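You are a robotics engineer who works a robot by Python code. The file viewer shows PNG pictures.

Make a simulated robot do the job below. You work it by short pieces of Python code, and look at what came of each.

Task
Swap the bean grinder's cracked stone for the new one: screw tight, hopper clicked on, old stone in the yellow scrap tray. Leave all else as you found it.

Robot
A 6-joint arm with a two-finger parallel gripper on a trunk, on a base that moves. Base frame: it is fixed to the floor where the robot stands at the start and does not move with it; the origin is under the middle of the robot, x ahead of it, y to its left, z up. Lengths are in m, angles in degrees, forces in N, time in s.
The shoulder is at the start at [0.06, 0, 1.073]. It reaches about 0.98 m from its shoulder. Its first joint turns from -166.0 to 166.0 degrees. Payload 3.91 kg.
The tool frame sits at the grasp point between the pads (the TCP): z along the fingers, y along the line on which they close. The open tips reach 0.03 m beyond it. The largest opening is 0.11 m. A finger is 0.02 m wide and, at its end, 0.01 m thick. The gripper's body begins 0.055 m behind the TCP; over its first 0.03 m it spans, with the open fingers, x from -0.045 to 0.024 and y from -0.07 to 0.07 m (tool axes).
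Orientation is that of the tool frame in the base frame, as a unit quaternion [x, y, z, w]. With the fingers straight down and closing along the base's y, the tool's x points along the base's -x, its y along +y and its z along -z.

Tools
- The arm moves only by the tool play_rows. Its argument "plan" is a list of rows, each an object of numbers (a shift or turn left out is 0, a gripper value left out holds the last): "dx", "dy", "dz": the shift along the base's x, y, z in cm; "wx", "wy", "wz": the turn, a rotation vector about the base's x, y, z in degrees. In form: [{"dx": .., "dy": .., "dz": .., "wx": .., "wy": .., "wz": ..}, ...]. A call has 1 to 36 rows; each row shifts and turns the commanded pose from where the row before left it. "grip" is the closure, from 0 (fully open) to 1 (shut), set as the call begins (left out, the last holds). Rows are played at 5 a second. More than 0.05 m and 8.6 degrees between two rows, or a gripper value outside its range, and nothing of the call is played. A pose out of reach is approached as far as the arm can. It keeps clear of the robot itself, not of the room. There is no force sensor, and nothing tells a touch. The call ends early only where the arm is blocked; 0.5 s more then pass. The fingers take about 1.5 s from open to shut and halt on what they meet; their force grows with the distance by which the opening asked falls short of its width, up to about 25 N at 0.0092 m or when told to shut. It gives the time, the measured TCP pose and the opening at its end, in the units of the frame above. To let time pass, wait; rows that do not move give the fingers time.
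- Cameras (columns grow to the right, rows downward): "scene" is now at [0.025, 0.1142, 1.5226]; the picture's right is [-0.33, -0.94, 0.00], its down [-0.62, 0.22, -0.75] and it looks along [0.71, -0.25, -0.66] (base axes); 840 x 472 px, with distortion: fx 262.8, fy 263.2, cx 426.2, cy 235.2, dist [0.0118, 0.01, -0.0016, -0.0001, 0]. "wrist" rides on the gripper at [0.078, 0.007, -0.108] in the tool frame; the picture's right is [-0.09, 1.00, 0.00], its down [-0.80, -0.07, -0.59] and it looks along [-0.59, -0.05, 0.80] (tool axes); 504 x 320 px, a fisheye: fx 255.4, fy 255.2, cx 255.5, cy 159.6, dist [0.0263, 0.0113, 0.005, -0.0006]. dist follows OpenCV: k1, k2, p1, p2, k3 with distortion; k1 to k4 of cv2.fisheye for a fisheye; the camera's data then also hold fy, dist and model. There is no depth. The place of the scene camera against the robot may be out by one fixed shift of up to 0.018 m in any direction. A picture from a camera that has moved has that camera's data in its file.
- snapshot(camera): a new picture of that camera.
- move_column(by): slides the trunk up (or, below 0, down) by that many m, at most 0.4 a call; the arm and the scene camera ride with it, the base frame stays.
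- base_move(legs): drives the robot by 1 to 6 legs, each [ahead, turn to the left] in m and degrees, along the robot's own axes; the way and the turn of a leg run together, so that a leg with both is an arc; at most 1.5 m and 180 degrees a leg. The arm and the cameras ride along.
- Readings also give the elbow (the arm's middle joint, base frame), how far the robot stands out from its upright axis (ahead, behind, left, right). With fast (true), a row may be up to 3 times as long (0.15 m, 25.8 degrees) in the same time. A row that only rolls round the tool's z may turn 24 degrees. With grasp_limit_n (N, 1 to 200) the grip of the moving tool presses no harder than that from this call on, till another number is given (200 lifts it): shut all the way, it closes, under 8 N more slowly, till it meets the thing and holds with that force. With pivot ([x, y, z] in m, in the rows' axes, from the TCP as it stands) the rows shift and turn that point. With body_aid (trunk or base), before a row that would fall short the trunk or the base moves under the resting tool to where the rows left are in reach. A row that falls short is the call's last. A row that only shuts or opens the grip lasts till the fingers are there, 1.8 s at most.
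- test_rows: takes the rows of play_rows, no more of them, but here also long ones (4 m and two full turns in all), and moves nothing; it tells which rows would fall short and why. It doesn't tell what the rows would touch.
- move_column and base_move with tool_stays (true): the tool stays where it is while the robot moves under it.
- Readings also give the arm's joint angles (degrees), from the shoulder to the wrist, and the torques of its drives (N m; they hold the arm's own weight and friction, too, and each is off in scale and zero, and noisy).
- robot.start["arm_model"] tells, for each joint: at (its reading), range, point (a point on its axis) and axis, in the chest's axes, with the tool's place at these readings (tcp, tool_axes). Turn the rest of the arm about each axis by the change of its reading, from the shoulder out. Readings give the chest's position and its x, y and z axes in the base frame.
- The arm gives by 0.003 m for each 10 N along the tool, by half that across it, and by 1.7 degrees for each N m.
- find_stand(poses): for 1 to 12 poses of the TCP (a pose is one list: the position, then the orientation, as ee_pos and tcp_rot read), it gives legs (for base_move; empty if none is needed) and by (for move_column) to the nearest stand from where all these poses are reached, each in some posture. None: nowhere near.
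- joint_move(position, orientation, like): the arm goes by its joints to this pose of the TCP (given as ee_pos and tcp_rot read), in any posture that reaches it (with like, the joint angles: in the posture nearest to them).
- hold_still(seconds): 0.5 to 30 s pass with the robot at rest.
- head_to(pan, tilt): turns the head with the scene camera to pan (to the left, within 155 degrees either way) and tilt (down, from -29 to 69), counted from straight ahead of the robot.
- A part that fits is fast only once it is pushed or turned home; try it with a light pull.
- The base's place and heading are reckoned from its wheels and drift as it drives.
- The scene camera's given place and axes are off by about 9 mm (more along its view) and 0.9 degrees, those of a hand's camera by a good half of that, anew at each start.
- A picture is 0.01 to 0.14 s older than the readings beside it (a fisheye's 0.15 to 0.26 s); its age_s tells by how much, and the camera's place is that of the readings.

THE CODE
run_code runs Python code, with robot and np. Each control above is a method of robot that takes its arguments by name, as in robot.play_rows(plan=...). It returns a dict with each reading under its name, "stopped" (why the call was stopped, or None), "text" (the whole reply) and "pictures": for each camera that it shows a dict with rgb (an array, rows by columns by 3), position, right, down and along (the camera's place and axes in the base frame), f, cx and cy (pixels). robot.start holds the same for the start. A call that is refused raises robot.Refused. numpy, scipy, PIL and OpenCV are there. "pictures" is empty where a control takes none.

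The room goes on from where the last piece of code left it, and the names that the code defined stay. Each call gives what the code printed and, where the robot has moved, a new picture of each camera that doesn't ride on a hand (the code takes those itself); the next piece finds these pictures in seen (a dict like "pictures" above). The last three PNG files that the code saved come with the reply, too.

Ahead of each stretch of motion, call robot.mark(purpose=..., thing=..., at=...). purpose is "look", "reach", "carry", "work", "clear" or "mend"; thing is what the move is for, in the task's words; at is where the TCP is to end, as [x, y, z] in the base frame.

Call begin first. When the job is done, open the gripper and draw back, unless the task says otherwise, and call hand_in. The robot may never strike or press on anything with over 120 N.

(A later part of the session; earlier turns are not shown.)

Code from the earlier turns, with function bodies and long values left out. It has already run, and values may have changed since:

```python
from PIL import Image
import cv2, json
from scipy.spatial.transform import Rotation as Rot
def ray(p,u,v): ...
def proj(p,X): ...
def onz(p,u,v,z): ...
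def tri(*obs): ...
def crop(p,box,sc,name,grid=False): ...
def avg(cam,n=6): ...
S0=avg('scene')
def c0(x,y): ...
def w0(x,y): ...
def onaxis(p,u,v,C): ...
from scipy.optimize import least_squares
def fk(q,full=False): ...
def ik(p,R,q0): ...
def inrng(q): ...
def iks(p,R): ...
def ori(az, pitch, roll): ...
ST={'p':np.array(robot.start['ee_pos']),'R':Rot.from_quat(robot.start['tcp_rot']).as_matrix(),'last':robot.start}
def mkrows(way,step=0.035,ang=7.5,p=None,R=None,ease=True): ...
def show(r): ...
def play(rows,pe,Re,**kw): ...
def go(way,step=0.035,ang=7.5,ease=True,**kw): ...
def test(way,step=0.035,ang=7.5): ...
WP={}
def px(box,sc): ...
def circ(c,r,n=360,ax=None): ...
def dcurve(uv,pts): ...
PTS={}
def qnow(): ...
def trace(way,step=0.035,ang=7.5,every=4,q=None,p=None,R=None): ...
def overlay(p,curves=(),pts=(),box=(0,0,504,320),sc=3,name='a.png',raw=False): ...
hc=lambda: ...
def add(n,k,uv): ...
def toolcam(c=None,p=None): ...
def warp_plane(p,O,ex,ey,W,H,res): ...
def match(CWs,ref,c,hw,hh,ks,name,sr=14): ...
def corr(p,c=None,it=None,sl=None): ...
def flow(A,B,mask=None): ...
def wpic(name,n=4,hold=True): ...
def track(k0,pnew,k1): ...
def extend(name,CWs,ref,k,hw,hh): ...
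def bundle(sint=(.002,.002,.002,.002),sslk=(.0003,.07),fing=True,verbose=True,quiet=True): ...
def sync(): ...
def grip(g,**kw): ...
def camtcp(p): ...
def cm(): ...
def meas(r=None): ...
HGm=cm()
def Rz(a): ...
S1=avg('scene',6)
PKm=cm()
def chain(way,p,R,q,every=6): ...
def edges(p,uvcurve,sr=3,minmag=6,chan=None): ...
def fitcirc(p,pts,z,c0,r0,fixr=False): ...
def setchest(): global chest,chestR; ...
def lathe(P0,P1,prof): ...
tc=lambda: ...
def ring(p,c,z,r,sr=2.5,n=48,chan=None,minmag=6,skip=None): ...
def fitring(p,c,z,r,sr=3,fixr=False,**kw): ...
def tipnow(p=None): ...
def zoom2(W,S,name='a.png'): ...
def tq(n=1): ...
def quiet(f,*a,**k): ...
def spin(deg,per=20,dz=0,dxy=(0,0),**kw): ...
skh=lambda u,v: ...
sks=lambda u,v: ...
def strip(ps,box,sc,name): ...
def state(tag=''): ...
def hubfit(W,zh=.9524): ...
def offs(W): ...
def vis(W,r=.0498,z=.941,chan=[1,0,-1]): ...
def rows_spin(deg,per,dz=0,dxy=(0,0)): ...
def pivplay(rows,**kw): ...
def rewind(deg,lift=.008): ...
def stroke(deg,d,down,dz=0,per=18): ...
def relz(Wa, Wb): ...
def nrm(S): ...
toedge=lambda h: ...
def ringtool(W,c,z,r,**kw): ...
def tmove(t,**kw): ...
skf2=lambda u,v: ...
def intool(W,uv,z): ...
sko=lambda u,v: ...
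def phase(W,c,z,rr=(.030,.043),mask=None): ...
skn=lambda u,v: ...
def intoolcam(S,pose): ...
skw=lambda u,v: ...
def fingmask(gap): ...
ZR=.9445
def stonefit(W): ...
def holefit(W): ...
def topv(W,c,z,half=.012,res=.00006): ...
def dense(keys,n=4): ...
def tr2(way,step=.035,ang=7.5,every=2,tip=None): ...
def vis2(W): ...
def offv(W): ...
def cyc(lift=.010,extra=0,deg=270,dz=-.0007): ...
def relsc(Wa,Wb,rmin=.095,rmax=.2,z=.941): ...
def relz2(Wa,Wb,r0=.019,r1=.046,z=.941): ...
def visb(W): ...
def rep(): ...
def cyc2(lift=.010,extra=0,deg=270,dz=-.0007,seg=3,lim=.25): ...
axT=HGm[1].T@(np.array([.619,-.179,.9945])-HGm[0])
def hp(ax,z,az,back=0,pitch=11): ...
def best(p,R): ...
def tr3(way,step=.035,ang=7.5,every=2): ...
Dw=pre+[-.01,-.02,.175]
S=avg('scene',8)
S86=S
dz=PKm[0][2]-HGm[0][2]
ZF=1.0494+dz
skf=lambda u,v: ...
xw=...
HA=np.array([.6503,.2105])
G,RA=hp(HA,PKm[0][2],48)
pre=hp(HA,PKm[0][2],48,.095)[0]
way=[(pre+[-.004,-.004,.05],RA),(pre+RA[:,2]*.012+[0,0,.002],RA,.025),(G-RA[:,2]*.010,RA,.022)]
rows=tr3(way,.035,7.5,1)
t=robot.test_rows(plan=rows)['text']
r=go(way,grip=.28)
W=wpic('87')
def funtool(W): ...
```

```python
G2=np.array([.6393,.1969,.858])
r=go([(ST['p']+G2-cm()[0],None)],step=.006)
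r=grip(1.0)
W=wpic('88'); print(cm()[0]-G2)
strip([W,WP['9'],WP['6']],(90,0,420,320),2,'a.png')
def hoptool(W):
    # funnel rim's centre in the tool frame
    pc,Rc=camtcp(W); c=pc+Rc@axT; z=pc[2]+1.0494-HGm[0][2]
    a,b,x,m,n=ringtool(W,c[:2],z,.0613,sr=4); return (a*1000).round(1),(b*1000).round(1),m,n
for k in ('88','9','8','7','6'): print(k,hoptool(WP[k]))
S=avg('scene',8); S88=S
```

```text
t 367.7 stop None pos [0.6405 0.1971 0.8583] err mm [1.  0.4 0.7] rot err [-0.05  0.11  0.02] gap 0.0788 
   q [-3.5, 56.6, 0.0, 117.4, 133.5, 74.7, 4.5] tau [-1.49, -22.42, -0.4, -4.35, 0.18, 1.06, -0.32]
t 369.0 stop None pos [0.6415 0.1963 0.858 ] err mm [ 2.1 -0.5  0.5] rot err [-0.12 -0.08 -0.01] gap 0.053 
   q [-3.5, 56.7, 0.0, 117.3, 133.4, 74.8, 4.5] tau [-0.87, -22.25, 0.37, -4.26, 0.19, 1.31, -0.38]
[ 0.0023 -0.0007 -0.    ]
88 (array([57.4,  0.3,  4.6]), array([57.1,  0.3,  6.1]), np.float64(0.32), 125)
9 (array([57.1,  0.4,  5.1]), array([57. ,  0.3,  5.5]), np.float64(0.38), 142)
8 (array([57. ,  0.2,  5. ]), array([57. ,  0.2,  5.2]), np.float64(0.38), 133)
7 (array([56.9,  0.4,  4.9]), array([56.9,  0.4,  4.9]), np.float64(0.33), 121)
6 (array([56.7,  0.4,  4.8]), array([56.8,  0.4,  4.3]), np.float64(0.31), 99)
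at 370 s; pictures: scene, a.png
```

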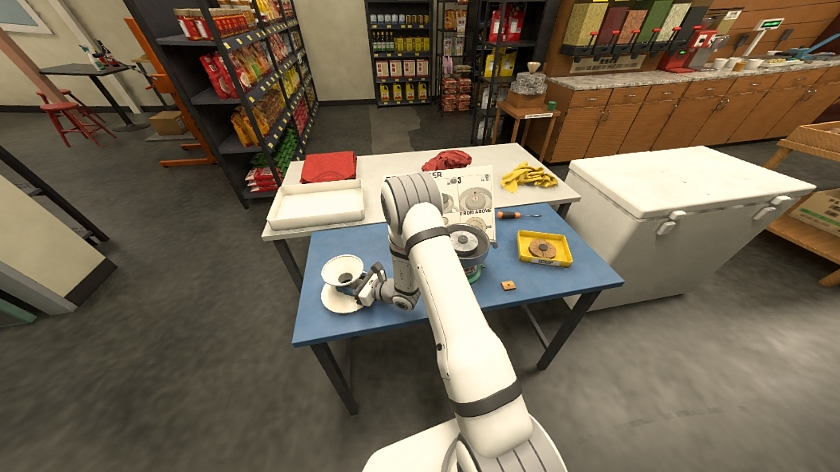

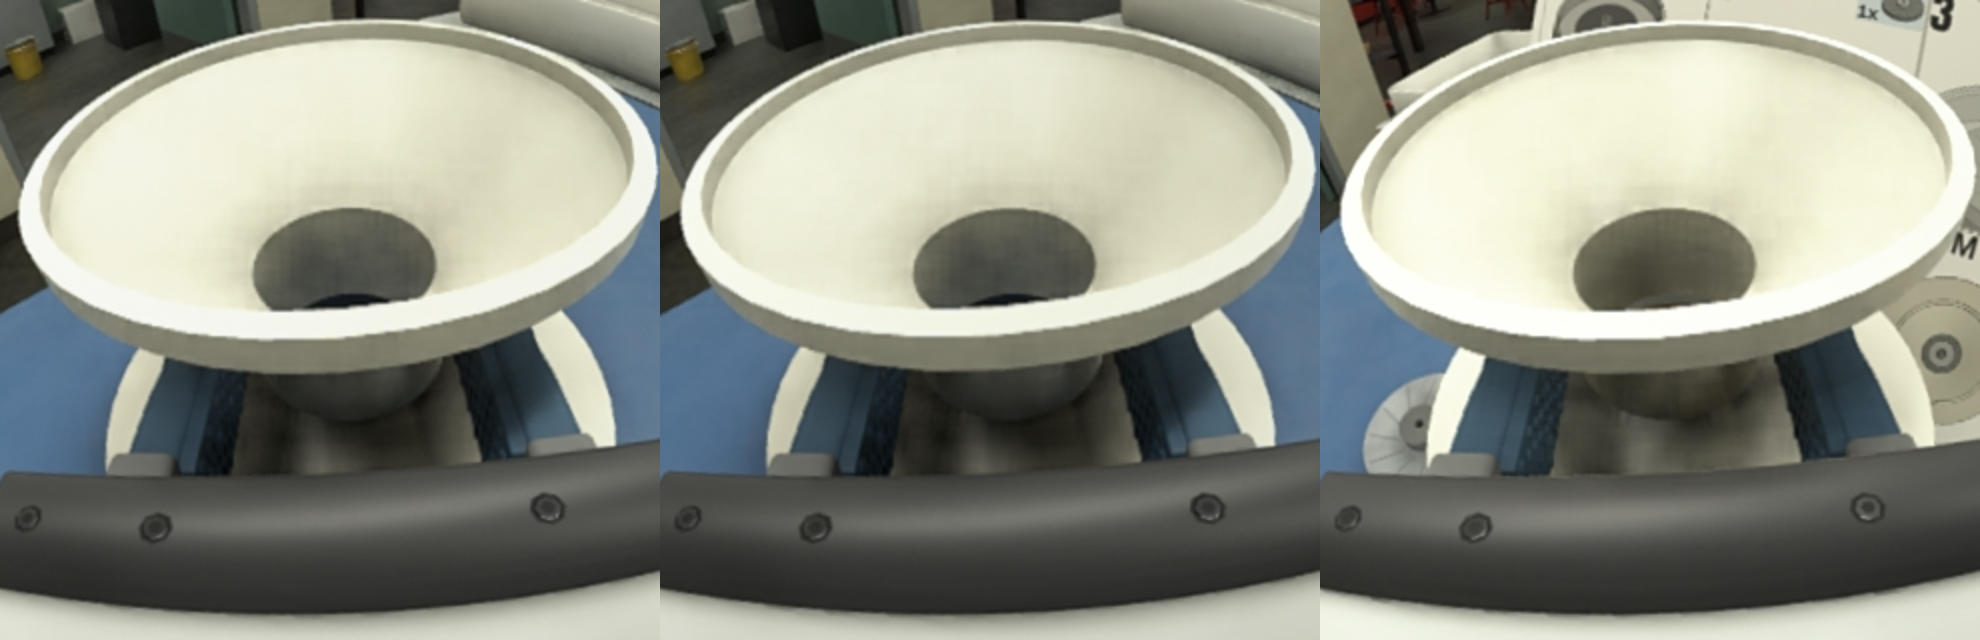

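```python
strip([S1,S88],(430,190,590,300),6,'a.png')
# drift: match patches of the first-stand picture to the present one on known planes
def shift(pa,pb,c,z,half=.035,res=.0005):
    n=int(2*half/res)
    def top(p): 
        g=warp_plane(corr(p),np.array([c[0]-half,c[1]-half,z]),np.array([1.,0,0]),np.array([0,1.,0]),n,n,res)[0].astype(np.float32)
        g=g.mean(2); return g
    A,B=top(pa),top(pb); M=np.eye(2,3,dtype=np.float32)
    cc,M=cv2.findTransformECC(A,B,M,cv2.MOTION_TRANSLATION,(3,200,1e-7),None,5); return (M[:,2]*res*1000).round(1),round(cc,3)
for nm,c,z in (('block',(.49,-.303),.81),('trayNL',(.581,-.411),.831),('trayFL',(.702,-.482),.834),('trayFR',(.609,-.626),.84),('tabFL',(.524,.386),.80),('spout',(.593,-.304),.906),('driver',(.83,-.517),.816),('from',(.771,-.358),.915)):
    try: print(nm,shift(S1,S88,c,z),shift(S0 if isinstance(S0,dict) else S1,S88,c,z))
    except Exception as e: print(nm,'fail')
for p in (S1,S88):
    print(fitring(p,[.619,-.181],ZR,.088,sr=2,n=120,fixr=True,skip=lambda u,v:u<468 and v>236 or u<455))
```

```text
block (array([ 1.8, -1.5], dtype=float32), 0.987) (array([ 1.9, -1.5], dtype=float32), 0.988)
trayNL (array([ 1. , -0.4], dtype=float32), 0.973) (array([ 1.2, -0.6], dtype=float32), 0.97)
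trayFL (array([ 1.1, -1.1], dtype=float32), 0.918) (array([ 1.1, -1.3], dtype=float32), 0.928)
trayFR (array([ 1.1, -1.6], dtype=float32), 0.869) (array([ 1.4, -1.9], dtype=float32), 0.904)
tabFL (array([ 4.2, -1.6], dtype=float32), 0.988) (array([ 4.1, -1.7], dtype=float32), 0.985)
spout (array([2.7, 0. ], dtype=float32), 0.839) (array([ 1.3, -3.1], dtype=float32), 0.478)
driver (array([ 1.7, -2.1], dtype=float32), 0.982) (array([ 1.7, -2.2], dtype=float32), 0.979)
from (array([ 2.1, -3.3], dtype=float32), 0.926) (array([ 1.2, -2.6], dtype=float32), 0.629)
(array([ 0.6173, -0.1794,  0.088 ]), np.float64(0.13), 35)
(array([ 0.6197, -0.1811,  0.088 ]), np.float64(0.12), 41)
at 370 s; pictures: a.png
```

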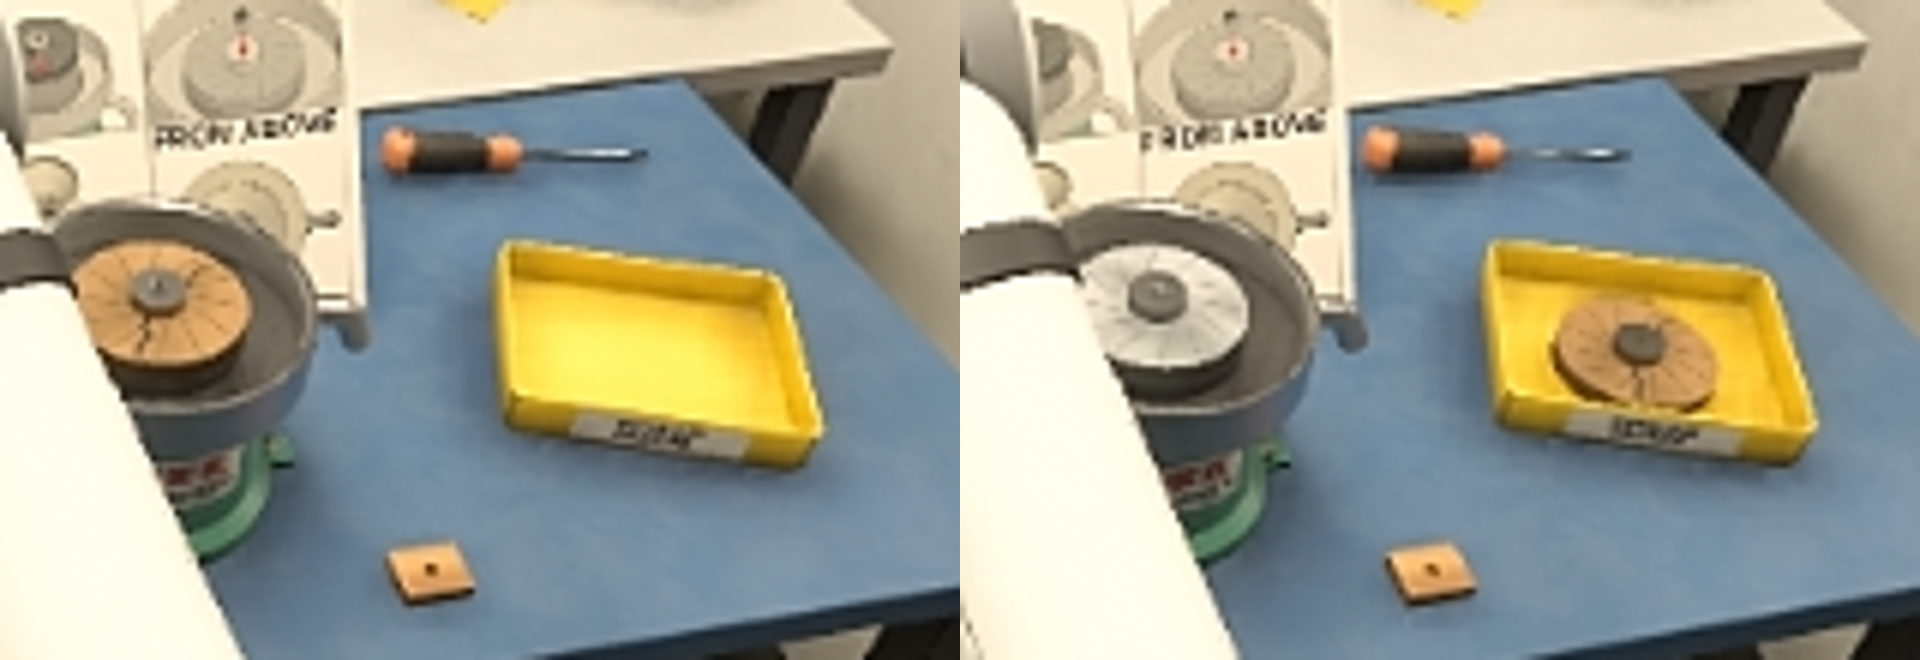

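```python
HS=np.array([.6047,-.1862,.9941]); RS2=ori(22,11,180)
print(np.degrees(Rot.from_matrix(HGm[1]@RS2.T).as_rotvec()))
p0=ST['p']+[0,0,.04]
way=[(p0,None,.02),([.635,.17,.965],ori(47,11,180)),([.625,.07,1.03],ori(40,11,180)),([.61,-.08,1.05],ori(29,11,180)),(HS+[0,.008,.048],RS2,.03),(HS+[0,0,.036],RS2,.015),(HS+[0,0,.022],RS2,.012)]
rows=tr3(way,.035,7.5,3); t=robot.test_rows(plan=rows)['text']; print(t); assert 'every row' in t
robot.mark(purpose="carry",thing="hopper onto the grinder",at=[float(x) for x in HS])
r=go(way)
W=wpic('89',6); print(cm()[0]-HS,hoptool(W))
strip([W,WP['6']],(10,0,500,320),2,'a.png')
S=avg('scene',8); S89=S; crop(S,(420,180,520,300),8,'b.png')
```

```text
[-0.1093 -0.0179 -0.024 ]
0 [0.639 0.197 0.867] [ -3.  55. 118. 133.  74.   5.] True wrist [0.505 0.047 0.906] r 0.255 cam [0.578 0.129 0.964] elb [0.42 0.04 1.27]
3 [0.637 0.179 0.942] [ -1.  44. 123. 130.  70.  10.] True wrist [0.5   0.031 0.981] r 0.243 cam [0.575 0.112 1.039] elb [0.38 0.03 1.33]
6 [0.629 0.107 1.006] [  7.  34. 127. 125.  68.  16.] True wrist [ 0.481 -0.029  1.045] r 0.205 cam [0.562 0.045 1.103] elb [ 0.33 -0.01  1.38]
9 [0.619 0.014 1.037] [ 18.  29. 128. 119.  67.  20.] True wrist [ 0.456 -0.104  1.077] r 0.18 cam [ 0.546 -0.039  1.135] elb [ 0.29 -0.05  1.4 ]
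12 [ 0.61  -0.084  1.05 ] [ 29.  28. 126. 114.  67.  23.] True wrist [ 0.433 -0.181  1.089] r 0.186 cam [ 0.53  -0.128  1.147] elb [ 0.27 -0.08  1.41]
15 [ 0.605 -0.17   1.043] [ 38.  31. 122. 111.  67.  25.] True wrist [ 0.419 -0.247  1.082] r 0.21 cam [ 0.521 -0.205  1.14 ] elb [ 0.26 -0.12  1.39]
18 [ 0.605 -0.186  1.016] [ 39.  36. 120. 111.  69.  23.] True wrist [ 0.418 -0.262  1.055] r 0.216 cam [ 0.52  -0.22   1.113] elb [ 0.28 -0.14  1.38]
every row is in reach
t 373.9 stop None pos [ 0.6059 -0.187   1.0175] err mm [ 1.2 -0.8  1.4] rot err [0.1  0.13 0.15] gap 0.053 
   q [39.2, 35.4, 0.0, 120.0, 111.1, 68.7, 23.4] tau [-1.59, -21.32, -0.18, -6.58, 0.57, 1.27, -0.32]
[ 0.0012 -0.0007  0.0234] (array([57. , -0. ,  4.2]), array([56.9, -0. ,  4.6]), np.float64(0.28), 83)
at 374 s; pictures: scene, a.png, b.png
```

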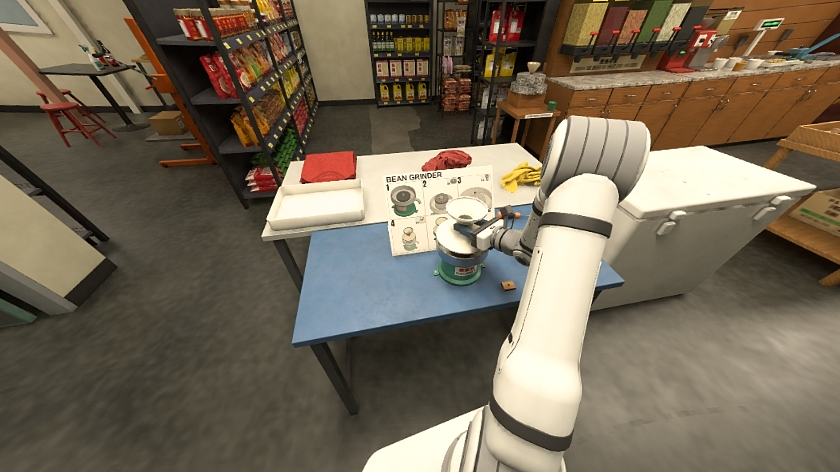

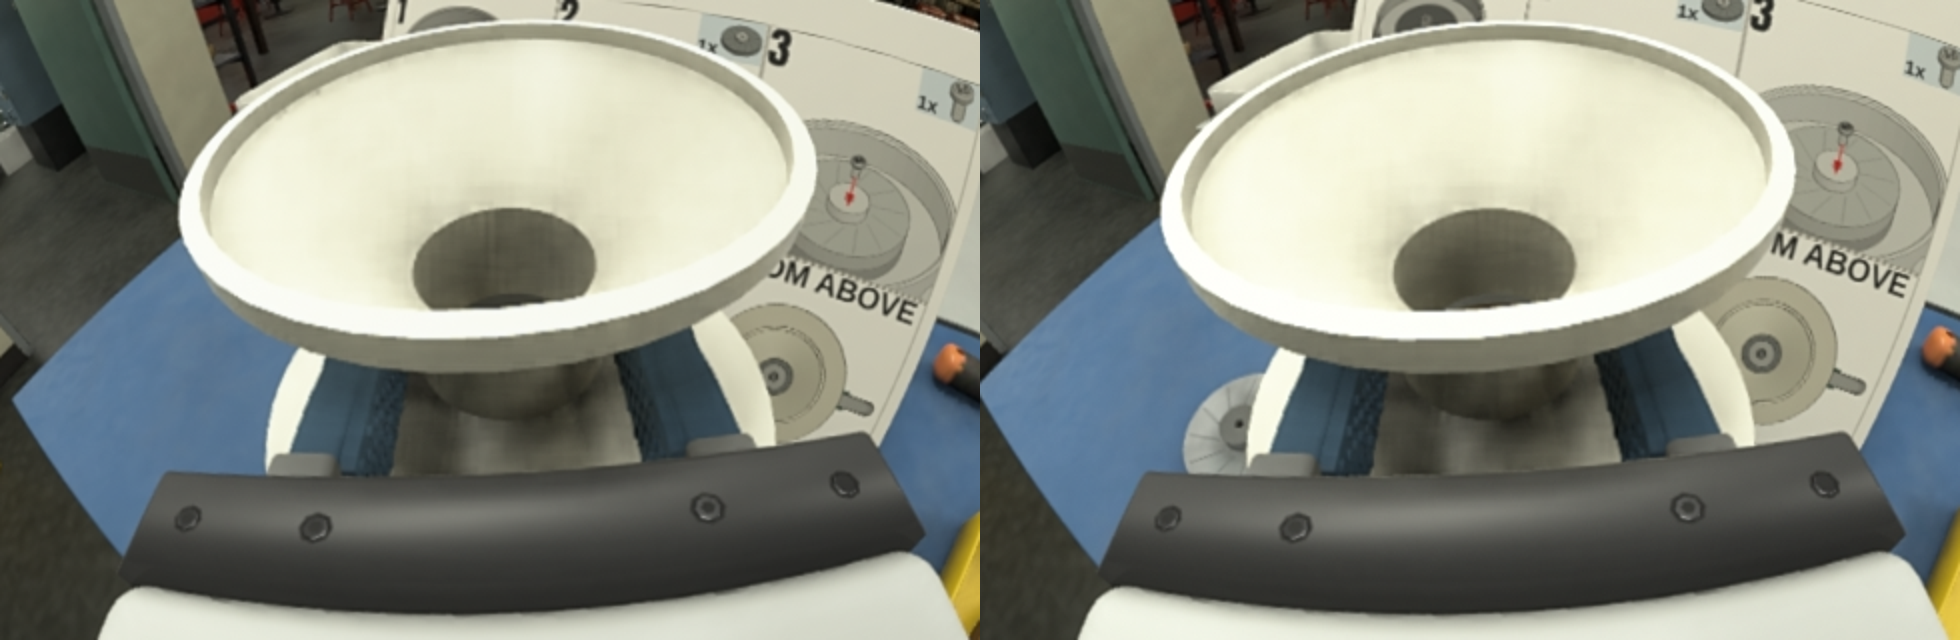

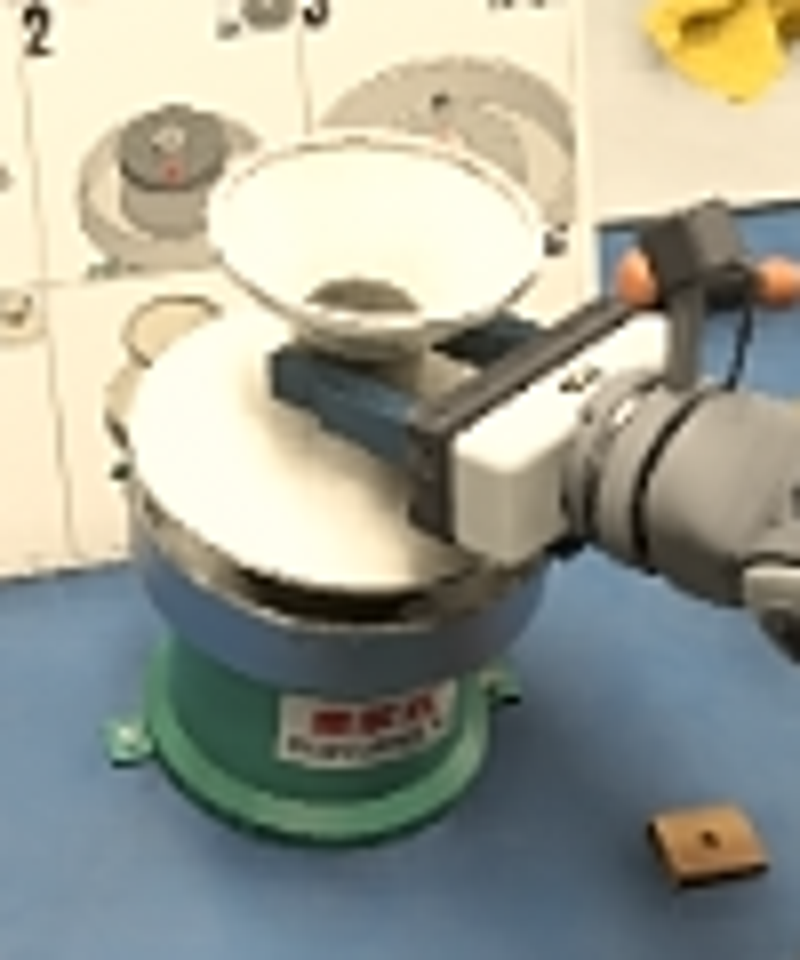

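```python
from scipy.ndimage import map_coordinates
Pc=np.array([PTS[k] for k in ('cardTL','cardTR','cardBR','arr3','arr2','p6','scr3','n3','ic3','n2','from','ove','p6s')])
c0=Pc.mean(0); nrm=np.linalg.svd(Pc-c0)[2][2]; print('plane res',((Pc-c0)@nrm*1000).round(1))
def hpf(W,s=1.0):
    g=np.log(W['rgb'].astype(np.float32).mean(2)+10); return cv2.GaussianBlur(g,(0,0),s)-cv2.GaussianBlur(g,(0,0),4)
def hopmask(W):
    m=np.ones((320,504),np.uint8)
    poly=np.array([[90,110],[130,40],[200,8],[270,0],[350,12],[412,40],[430,85],[415,135],[390,160],[408,205],[450,210],[485,270],[504,320],[0,320],[0,110]],np.int32)
    cv2.fillPoly(m,[poly],0); m[:4]=0; m[:,-4:]=0; return m
MK=hopmask(None)
def cardpose(Wa,Wb,rot=False):
    qa,qb=corr(Wa),corr(Wb); vv,uu=np.mgrid[4:316:1,330:500:1]; uu=uu.ravel();vv=vv.ravel(); k=MK[vv,uu]>0; uu,vv=uu[k],vv[k]
    K=np.array([[qa['f'],0,qa['cx']],[0,qa['fy'],qa['cy']],[0,0,1.]])
    n=cv2.fisheye.undistortPoints(np.stack([uu,vv],1)[None].astype(float),K,np.array(qa['dist'],float))[0]
    D=n[:,:1]*qa['right']+n[:,1:]*qa['down']+qa['along']; t=((c0-qa['position'])@nrm)/(D@nrm); X=qa['position']+D*t[:,None]
    ex=PTS['cardTL']-PTS['cardTR']; ex/=np.linalg.norm(ex)
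    k=((X-PTS['cardTR'])@ex>.008)&(X[:,2]<1.058)&(X[:,2]>.81); X,uu,vv=X[k],uu[k],vv[k]
    uv=proj(qb,X+[.002,-.002,0]); k=(uv[:,0]>5)&(uv[:,0]<498)&(uv[:,1]>5)&(uv[:,1]<314); X,uu,vv,uv=X[k],uu[k],vv[k],uv[k]
    k=MK[uv[:,1].round().astype(int),uv[:,0].round().astype(int)]>0; X,uu,vv=X[k],uu[k],vv[k]
    x=np.array([2.,-2,0,0,0,0]); o=np.array([.619,-.179,.945])
    for s in (2,1):
        A=hpf(Wa,s)[vv,uu]; B=hpf(Wb,s)
        def f(x):
            Y=(X-o)@Rot.from_rotvec(np.radians(x[3:])).as_matrix().T+o+x[:3]/1000; uv=proj(qb,Y)
            return np.r_[(map_coordinates(B,[uv[:,1],uv[:,0]],order=1)-A),(x[3:]-[0,0,-.15 if Wb['drift'] else 0])*(1.0 if rot else 30)]
        r=least_squares(f,x,diff_step=None,x_scale=1,method='trf',jac='3-point',loss='soft_l1',f_scale=.03); x=r.x
    return x.round(2),round(float(np.std(r.fun[:-3])/np.std(A)),2),len(X)
for k in ('5','6','7'): WP[k]['drift']=False
WP['89']['drift']=True
for a,b in (('6','7'),('6','5'),('6','89'),('7','89'),('5','89')):
    print(a,b,cardpose(WP[a],WP[b]),cardpose(WP[a],WP[b],True))
```

```text
plane res [-2.4  0.5  0.1  1.   2.2  0.4 -6.5  0.9  1.6  1.8  2.4 -0.3 -1.7]
6 7 (array([-0.42, -0.66,  2.63,  0.  , -0.  , -0.  ]), 0.23, 11346) (array([-0.36, -0.67,  2.66,  0.06, -0.04, -0.01]), 0.23, 11346)
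6 5 (array([ 0.24, -1.45, -0.84,  0.01, -0.  , -0.  ]), 0.12, 15671) (array([ 0.32, -1.33, -0.71,  0.05,  0.01, -0.04]), 0.12, 15671)
6 89 (array([ 2.76, -3.09,  1.36, -0.  ,  0.  , -0.15]), 0.15, 13672) (array([ 2.74, -3.15,  1.58, -0.01,  0.08, -0.13]), 0.15, 13672)
7 89 (array([ 3.32, -2.48, -1.21, -0.  ,  0.  , -0.15]), 0.14, 10500) (array([ 3.11, -2.6 , -1.28, -0.07,  0.03, -0.1 ]), 0.14, 10500)
5 89 (array([ 2.6 , -1.66,  2.11, -0.06,  0.  , -0.15]), 0.14, 13388) (array([ 2.46, -1.9 ,  2.1 , -0.08,  0.03, -0.08]), 0.13, 13388)
at 374 s; pictures: none, as the robot has not moved
```

```python
t0=tq().copy()
def seatinfo(name):
    W=wpic(name,6); W['drift']=True; x,res,n=cardpose(WP['6'],W); pc=camtcp(W)[0]
    rel=(pc-HGm[0])*1000-x[:3]; h=hoptool(W)[0]
    print(name,'hand vs first seated pose mm',rel.round(1),'res',res,'hopper in hand',h,'dF',((tq()[1]-t0[1])/.57).round(1),((tq()[2]-t0[2])/.33).round(1),'cmd',((ST['p']-pc)*1000).round(1),'gap',ST['last']['finger_gap'])
    return W,rel,h
robot.mark(purpose="work",thing="hopper: press home until it clicks",at=[.605,-.1876,.995])
r=go([(ST['p']+[-.0003,-.0009,-.006],None),(ST['p']+[-.0003,-.0009,-.0155],None,.0035)],step=.005)
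W,rel,h=seatinfo('90')
S=avg('scene',8); strip([S89,S],(420,190,500,290),10,'b.png')
```

```text
t 375.7 stop None pos [ 0.6057 -0.1864  1.0009] err mm [1.3 0.7 0.3] rot err [ 0.12  0.11 -0.01] gap 0.053 
   q [39.2, 37.5, 0.0, 119.9, 111.8, 69.4, 21.5] tau [-1.46, -21.8, -0.43, -6.52, 0.61, 1.28, -0.33]
90 hand vs first seated pose mm [1.  1.2 5.9] res 0.11 hopper in hand [56.3 -0.1  3.4] dF -0.9 -0.8 cmd [-1.3 -0.6 -0.5] gap 0.053
at 376 s; pictures: scene, b.png
```

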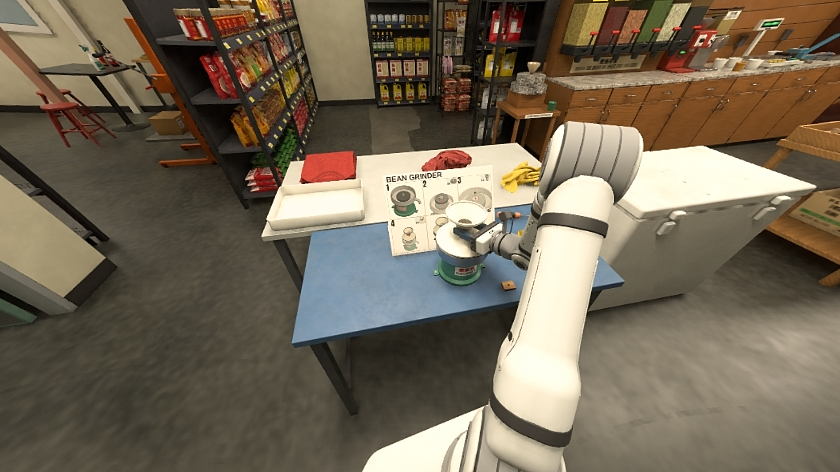

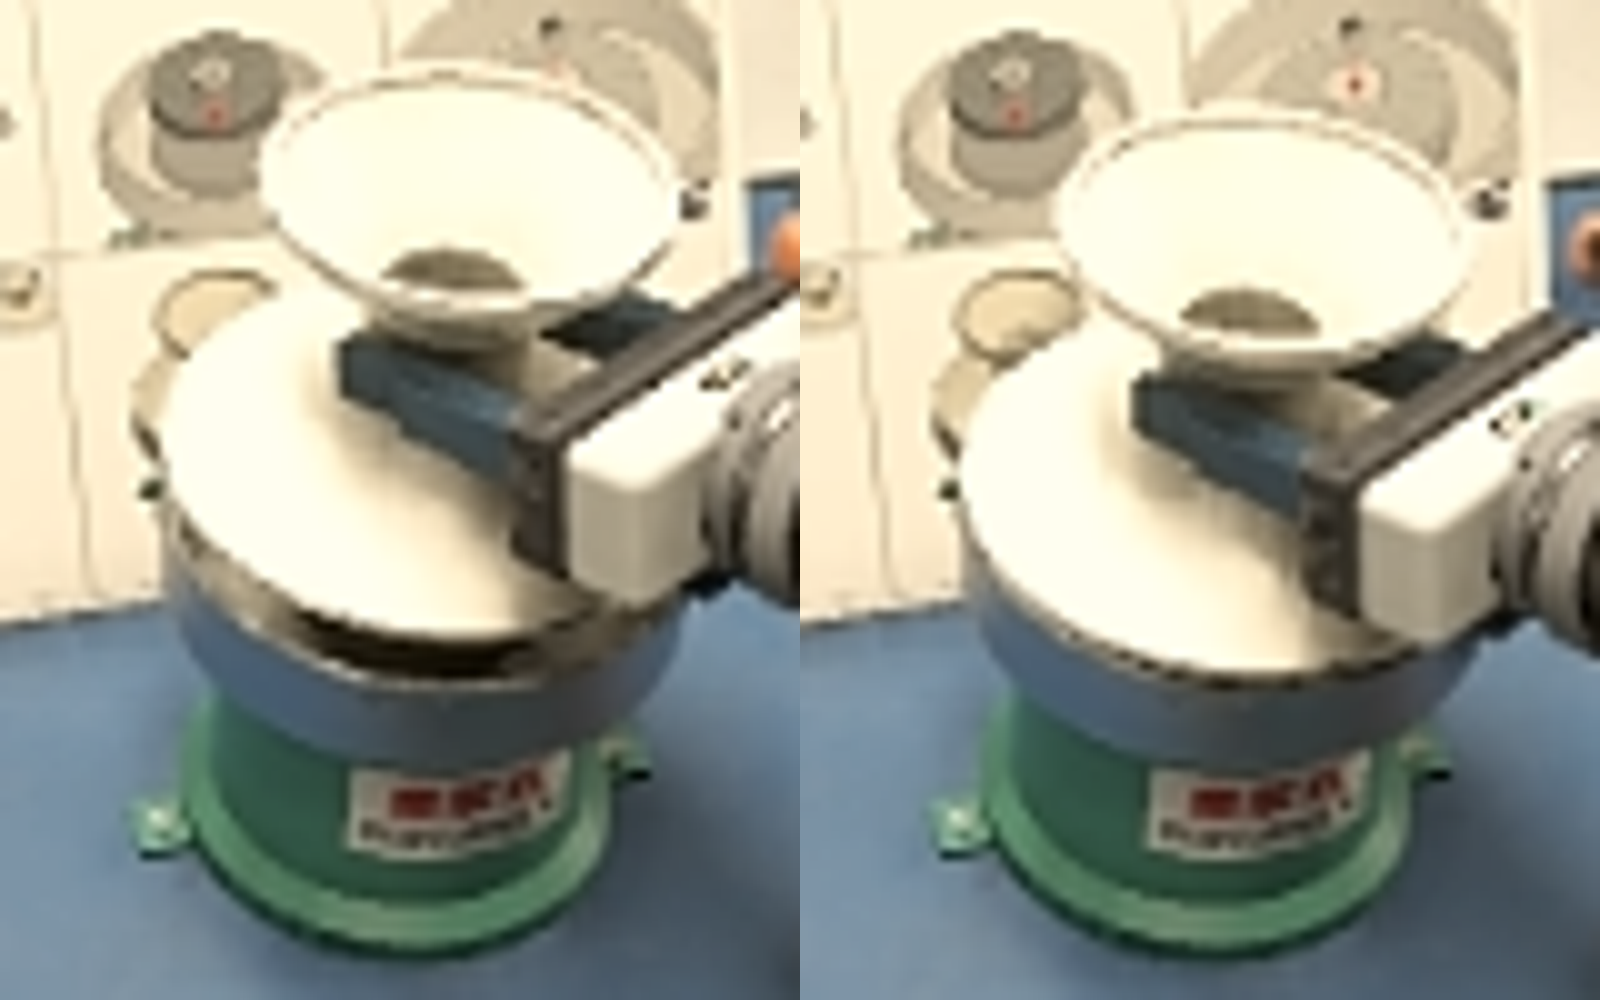

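```python
r=go([(ST['p']+[-.0004,-.0009,-.0085],None)],step=.0022)
W,rel,h=seatinfo('91')
S=avg('scene',8); S91=S; strip([S0,S],(420,190,500,290),10,'b.png')
strip([W,WP['6']],(10,0,500,320),2,'a.png')
```

```text
t 377.5 stop None pos [ 0.6066 -0.187   0.995 ] err mm [2.6 1.  2.9] rot err [ 0.07 -0.05  0.02] gap 0.053 
   q [39.3, 38.4, 0.0, 119.7, 112.0, 69.8, 20.6] tau [0.29, -19.47, 0.06, -5.56, 0.69, 0.15, -0.6]
91 hand vs first seated pose mm [ 0.6  0.2 -0.3] res 0.12 hopper in hand [56.3 -0.1  3.4] dF 4.6 1.3 cmd [-2.6 -1.  -2.9] gap 0.053
at 378 s; pictures: scene, b.png, a.png
```

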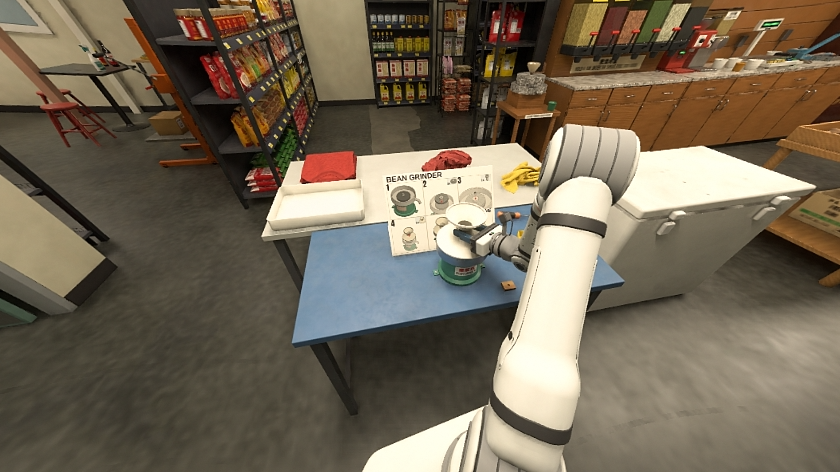

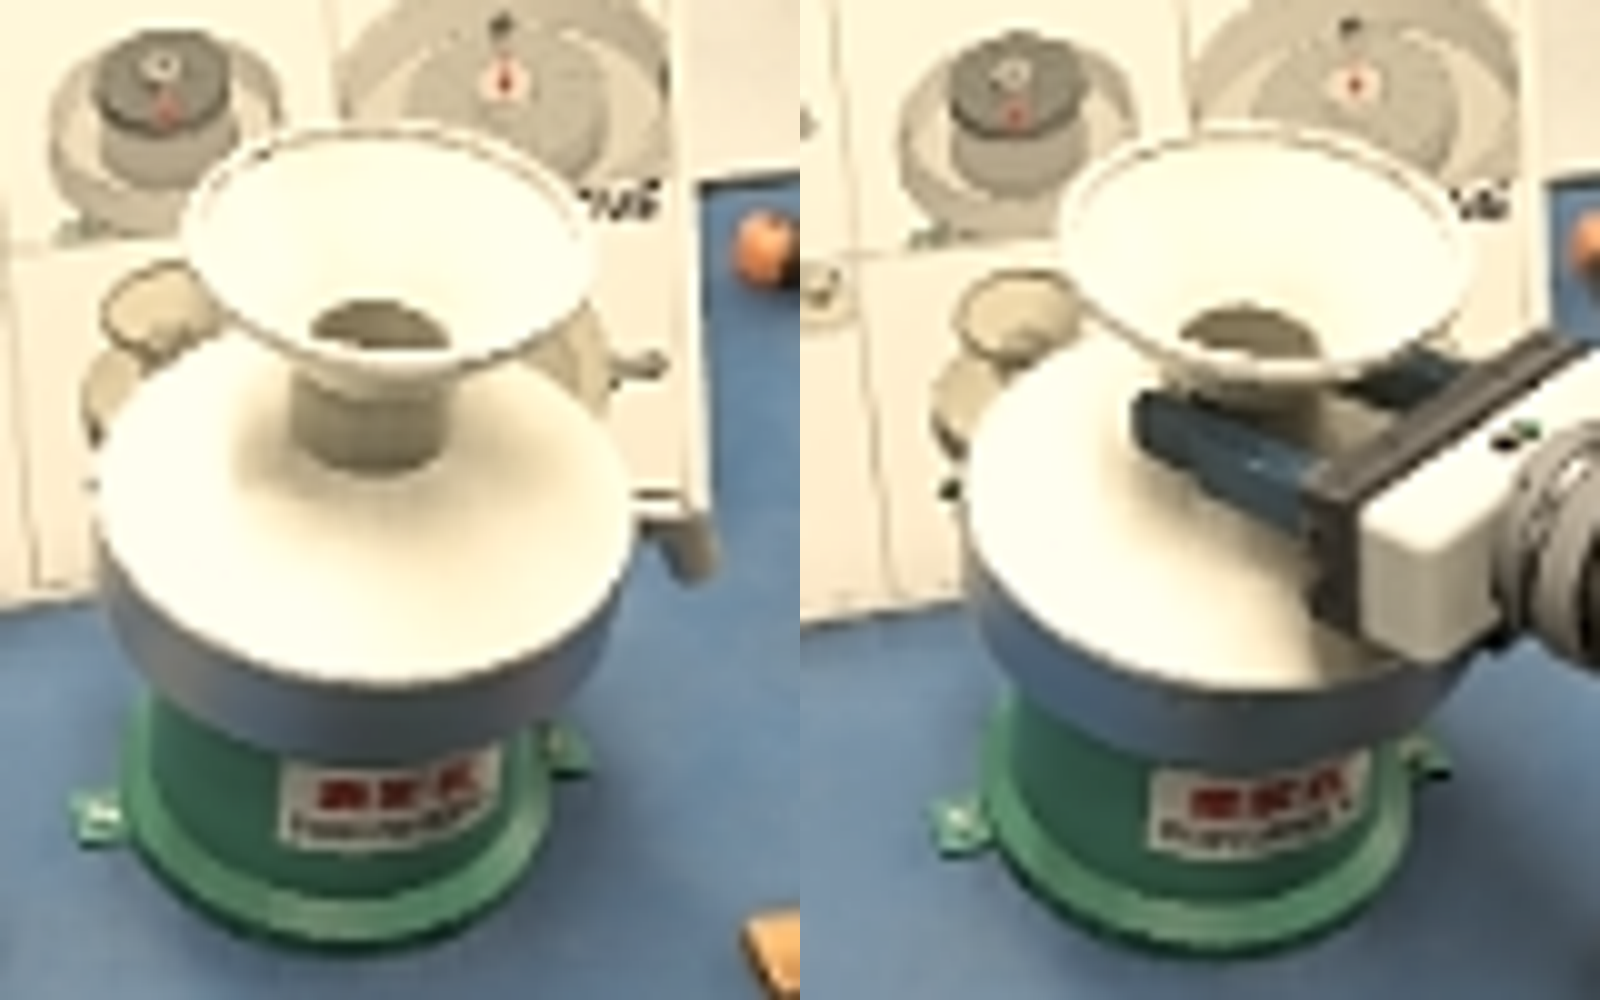

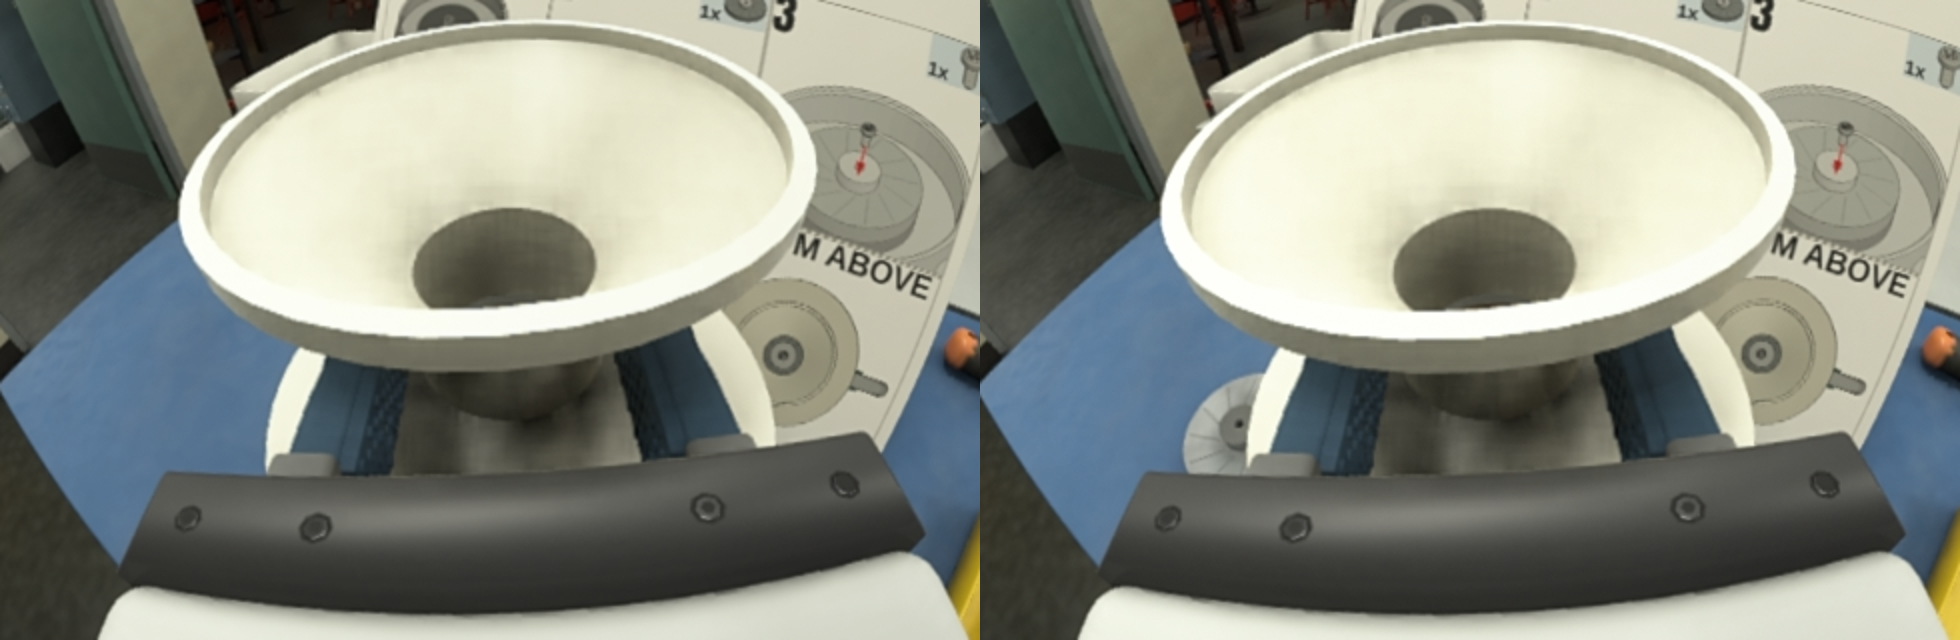

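```python
r=go([(ST['p']+[.0005,.0005,-.005],None)],step=.002)
W,rel,h=seatinfo('92')
strip([W,WP['91']],(10,0,500,320),2,'a.png')
```

```text
t 379.0 stop None pos [ 0.6049 -0.1879  0.9935] err mm [ 0.4 -0.4  6.4] rot err [ 0.09 -0.67  0.16] gap 0.053 
   q [39.3, 38.9, 0.0, 119.5, 112.1, 70.5, 20.3] tau [-0.36, -10.52, -0.07, -1.37, -0.46, -2.42, -0.47]
92 hand vs first seated pose mm [ 0.7  0.7 -0.9] res 0.12 hopper in hand [56.5 -0.1  4.5] dF 18.4 15.7 cmd [-0.4  0.5 -6.4] gap 0.053
at 380 s; pictures: scene, a.png
```

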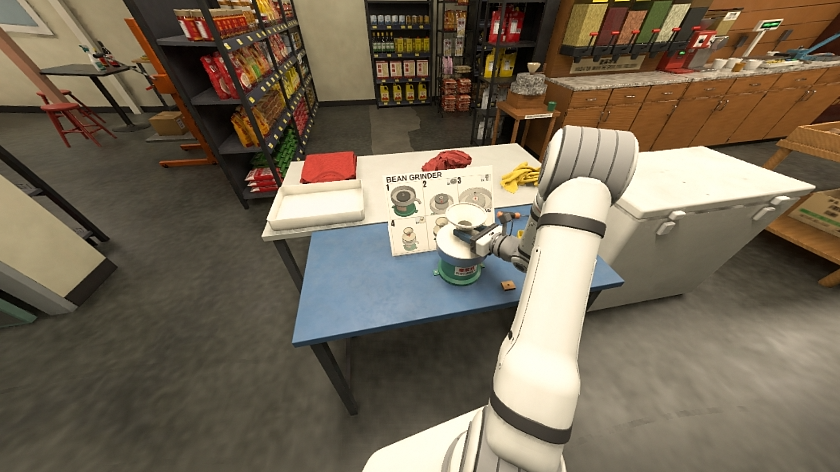

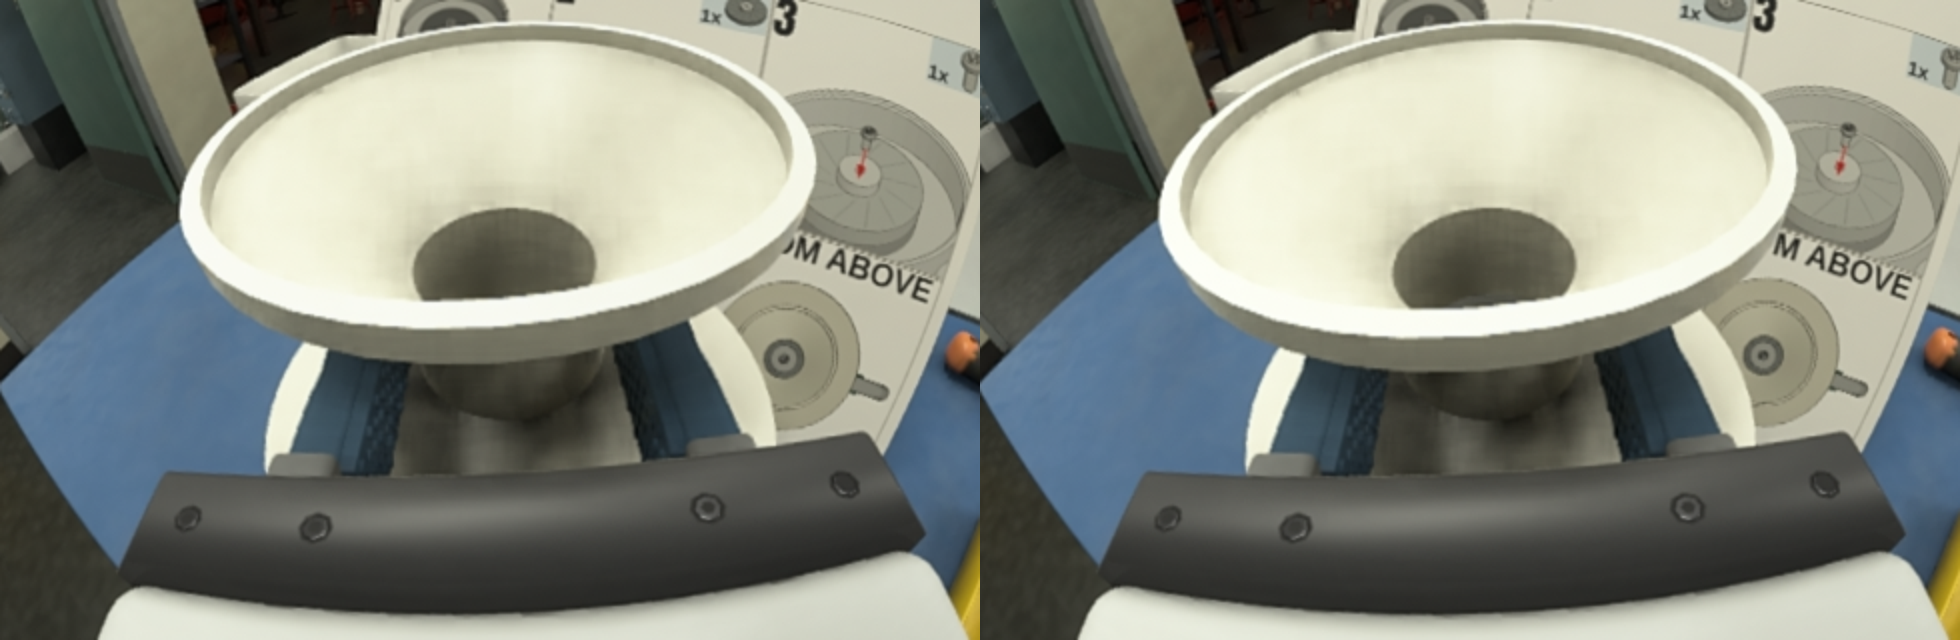

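```python
robot.mark(purpose="work",thing="hopper: light pull to check the click",at=[.605,-.1876,.996])
r=go([(ST['p']+[0,0,.0072],None)],step=.0025)
W,rel,h=seatinfo('93')
strip([W,WP['91']],(10,0,500,320),2,'a.png')
```

```text
t 380.6 stop None pos [ 0.6052 -0.1866  0.9947] err mm [0.7 0.9 0.4] rot err [ 0.07 -0.38  0.33] gap 0.053 
   q [39.3, 38.6, 0.0, 119.6, 111.9, 70.2, 20.5] tau [-0.81, -22.73, -0.22, -7.6, 0.92, 1.35, -0.2]
93 hand vs first seated pose mm [ 0.5  0.3 -0.5] res 0.11 hopper in hand [56.3 -0.4  3.7] dF -3.4 -4.1 cmd [-0.7 -0.8 -0.5] gap 0.053
at 381 s; pictures: scene, a.png
```

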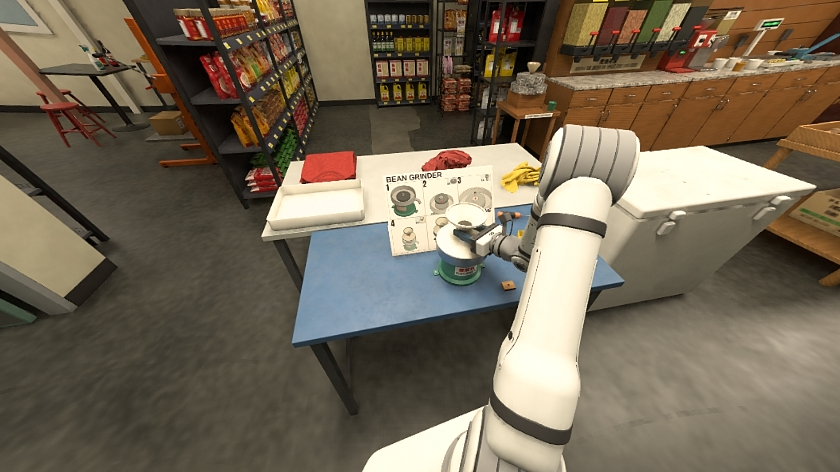

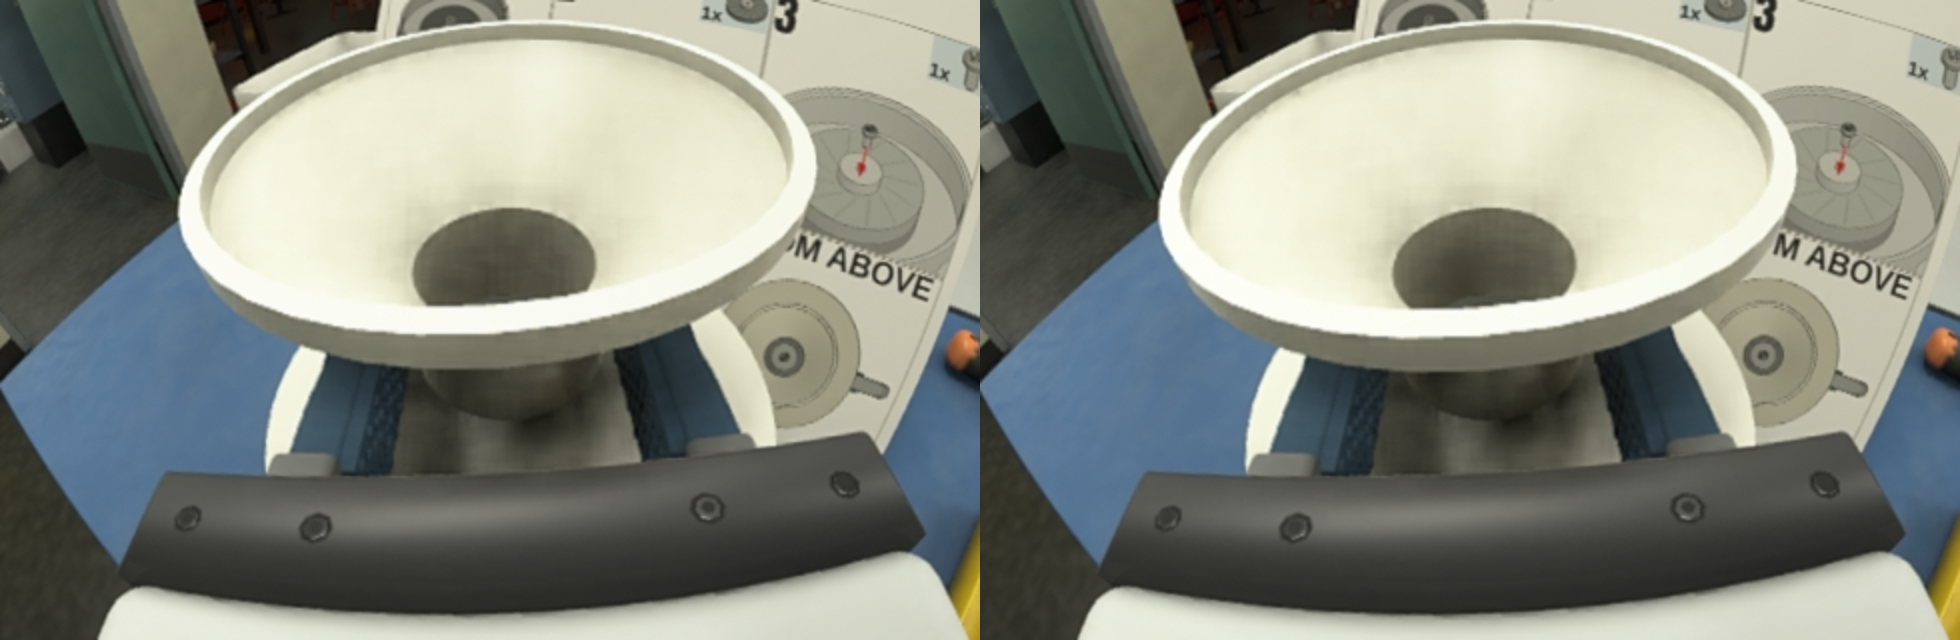

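```python
r=go([(ST['p']+[0,0,.0016],None)],step=.001)
W,rel,h=seatinfo('94'); print(t0,tq())
S=avg('scene',8); strip([S91,S],(420,190,500,290),10,'b.png')
```

```text
t 381.6 stop None pos [ 0.6053 -0.1874  0.995 ] err mm [ 0.8  0.1 -0.9] rot err [-0.08 -0.07  0.35] gap 0.053 
   q [39.3, 38.4, 0.0, 119.7, 111.7, 70.0, 20.7] tau [-1.02, -24.27, 0.23, -7.36, 1.02, 2.01, -0.36]
94 hand vs first seated pose mm [ 0.7  0.4 -0.1] res 0.1 hopper in hand [57.3  0.2  4.5] dF -7.2 -6.6 cmd [-0.8 -0.1  0.9] gap 0.0531
[ -0.99 -21.09  -6.69   0.57   1.39  -0.29] [ -1.88 -25.19  -8.87   0.98   2.36  -0.29]
at 382 s; pictures: scene, b.png
```

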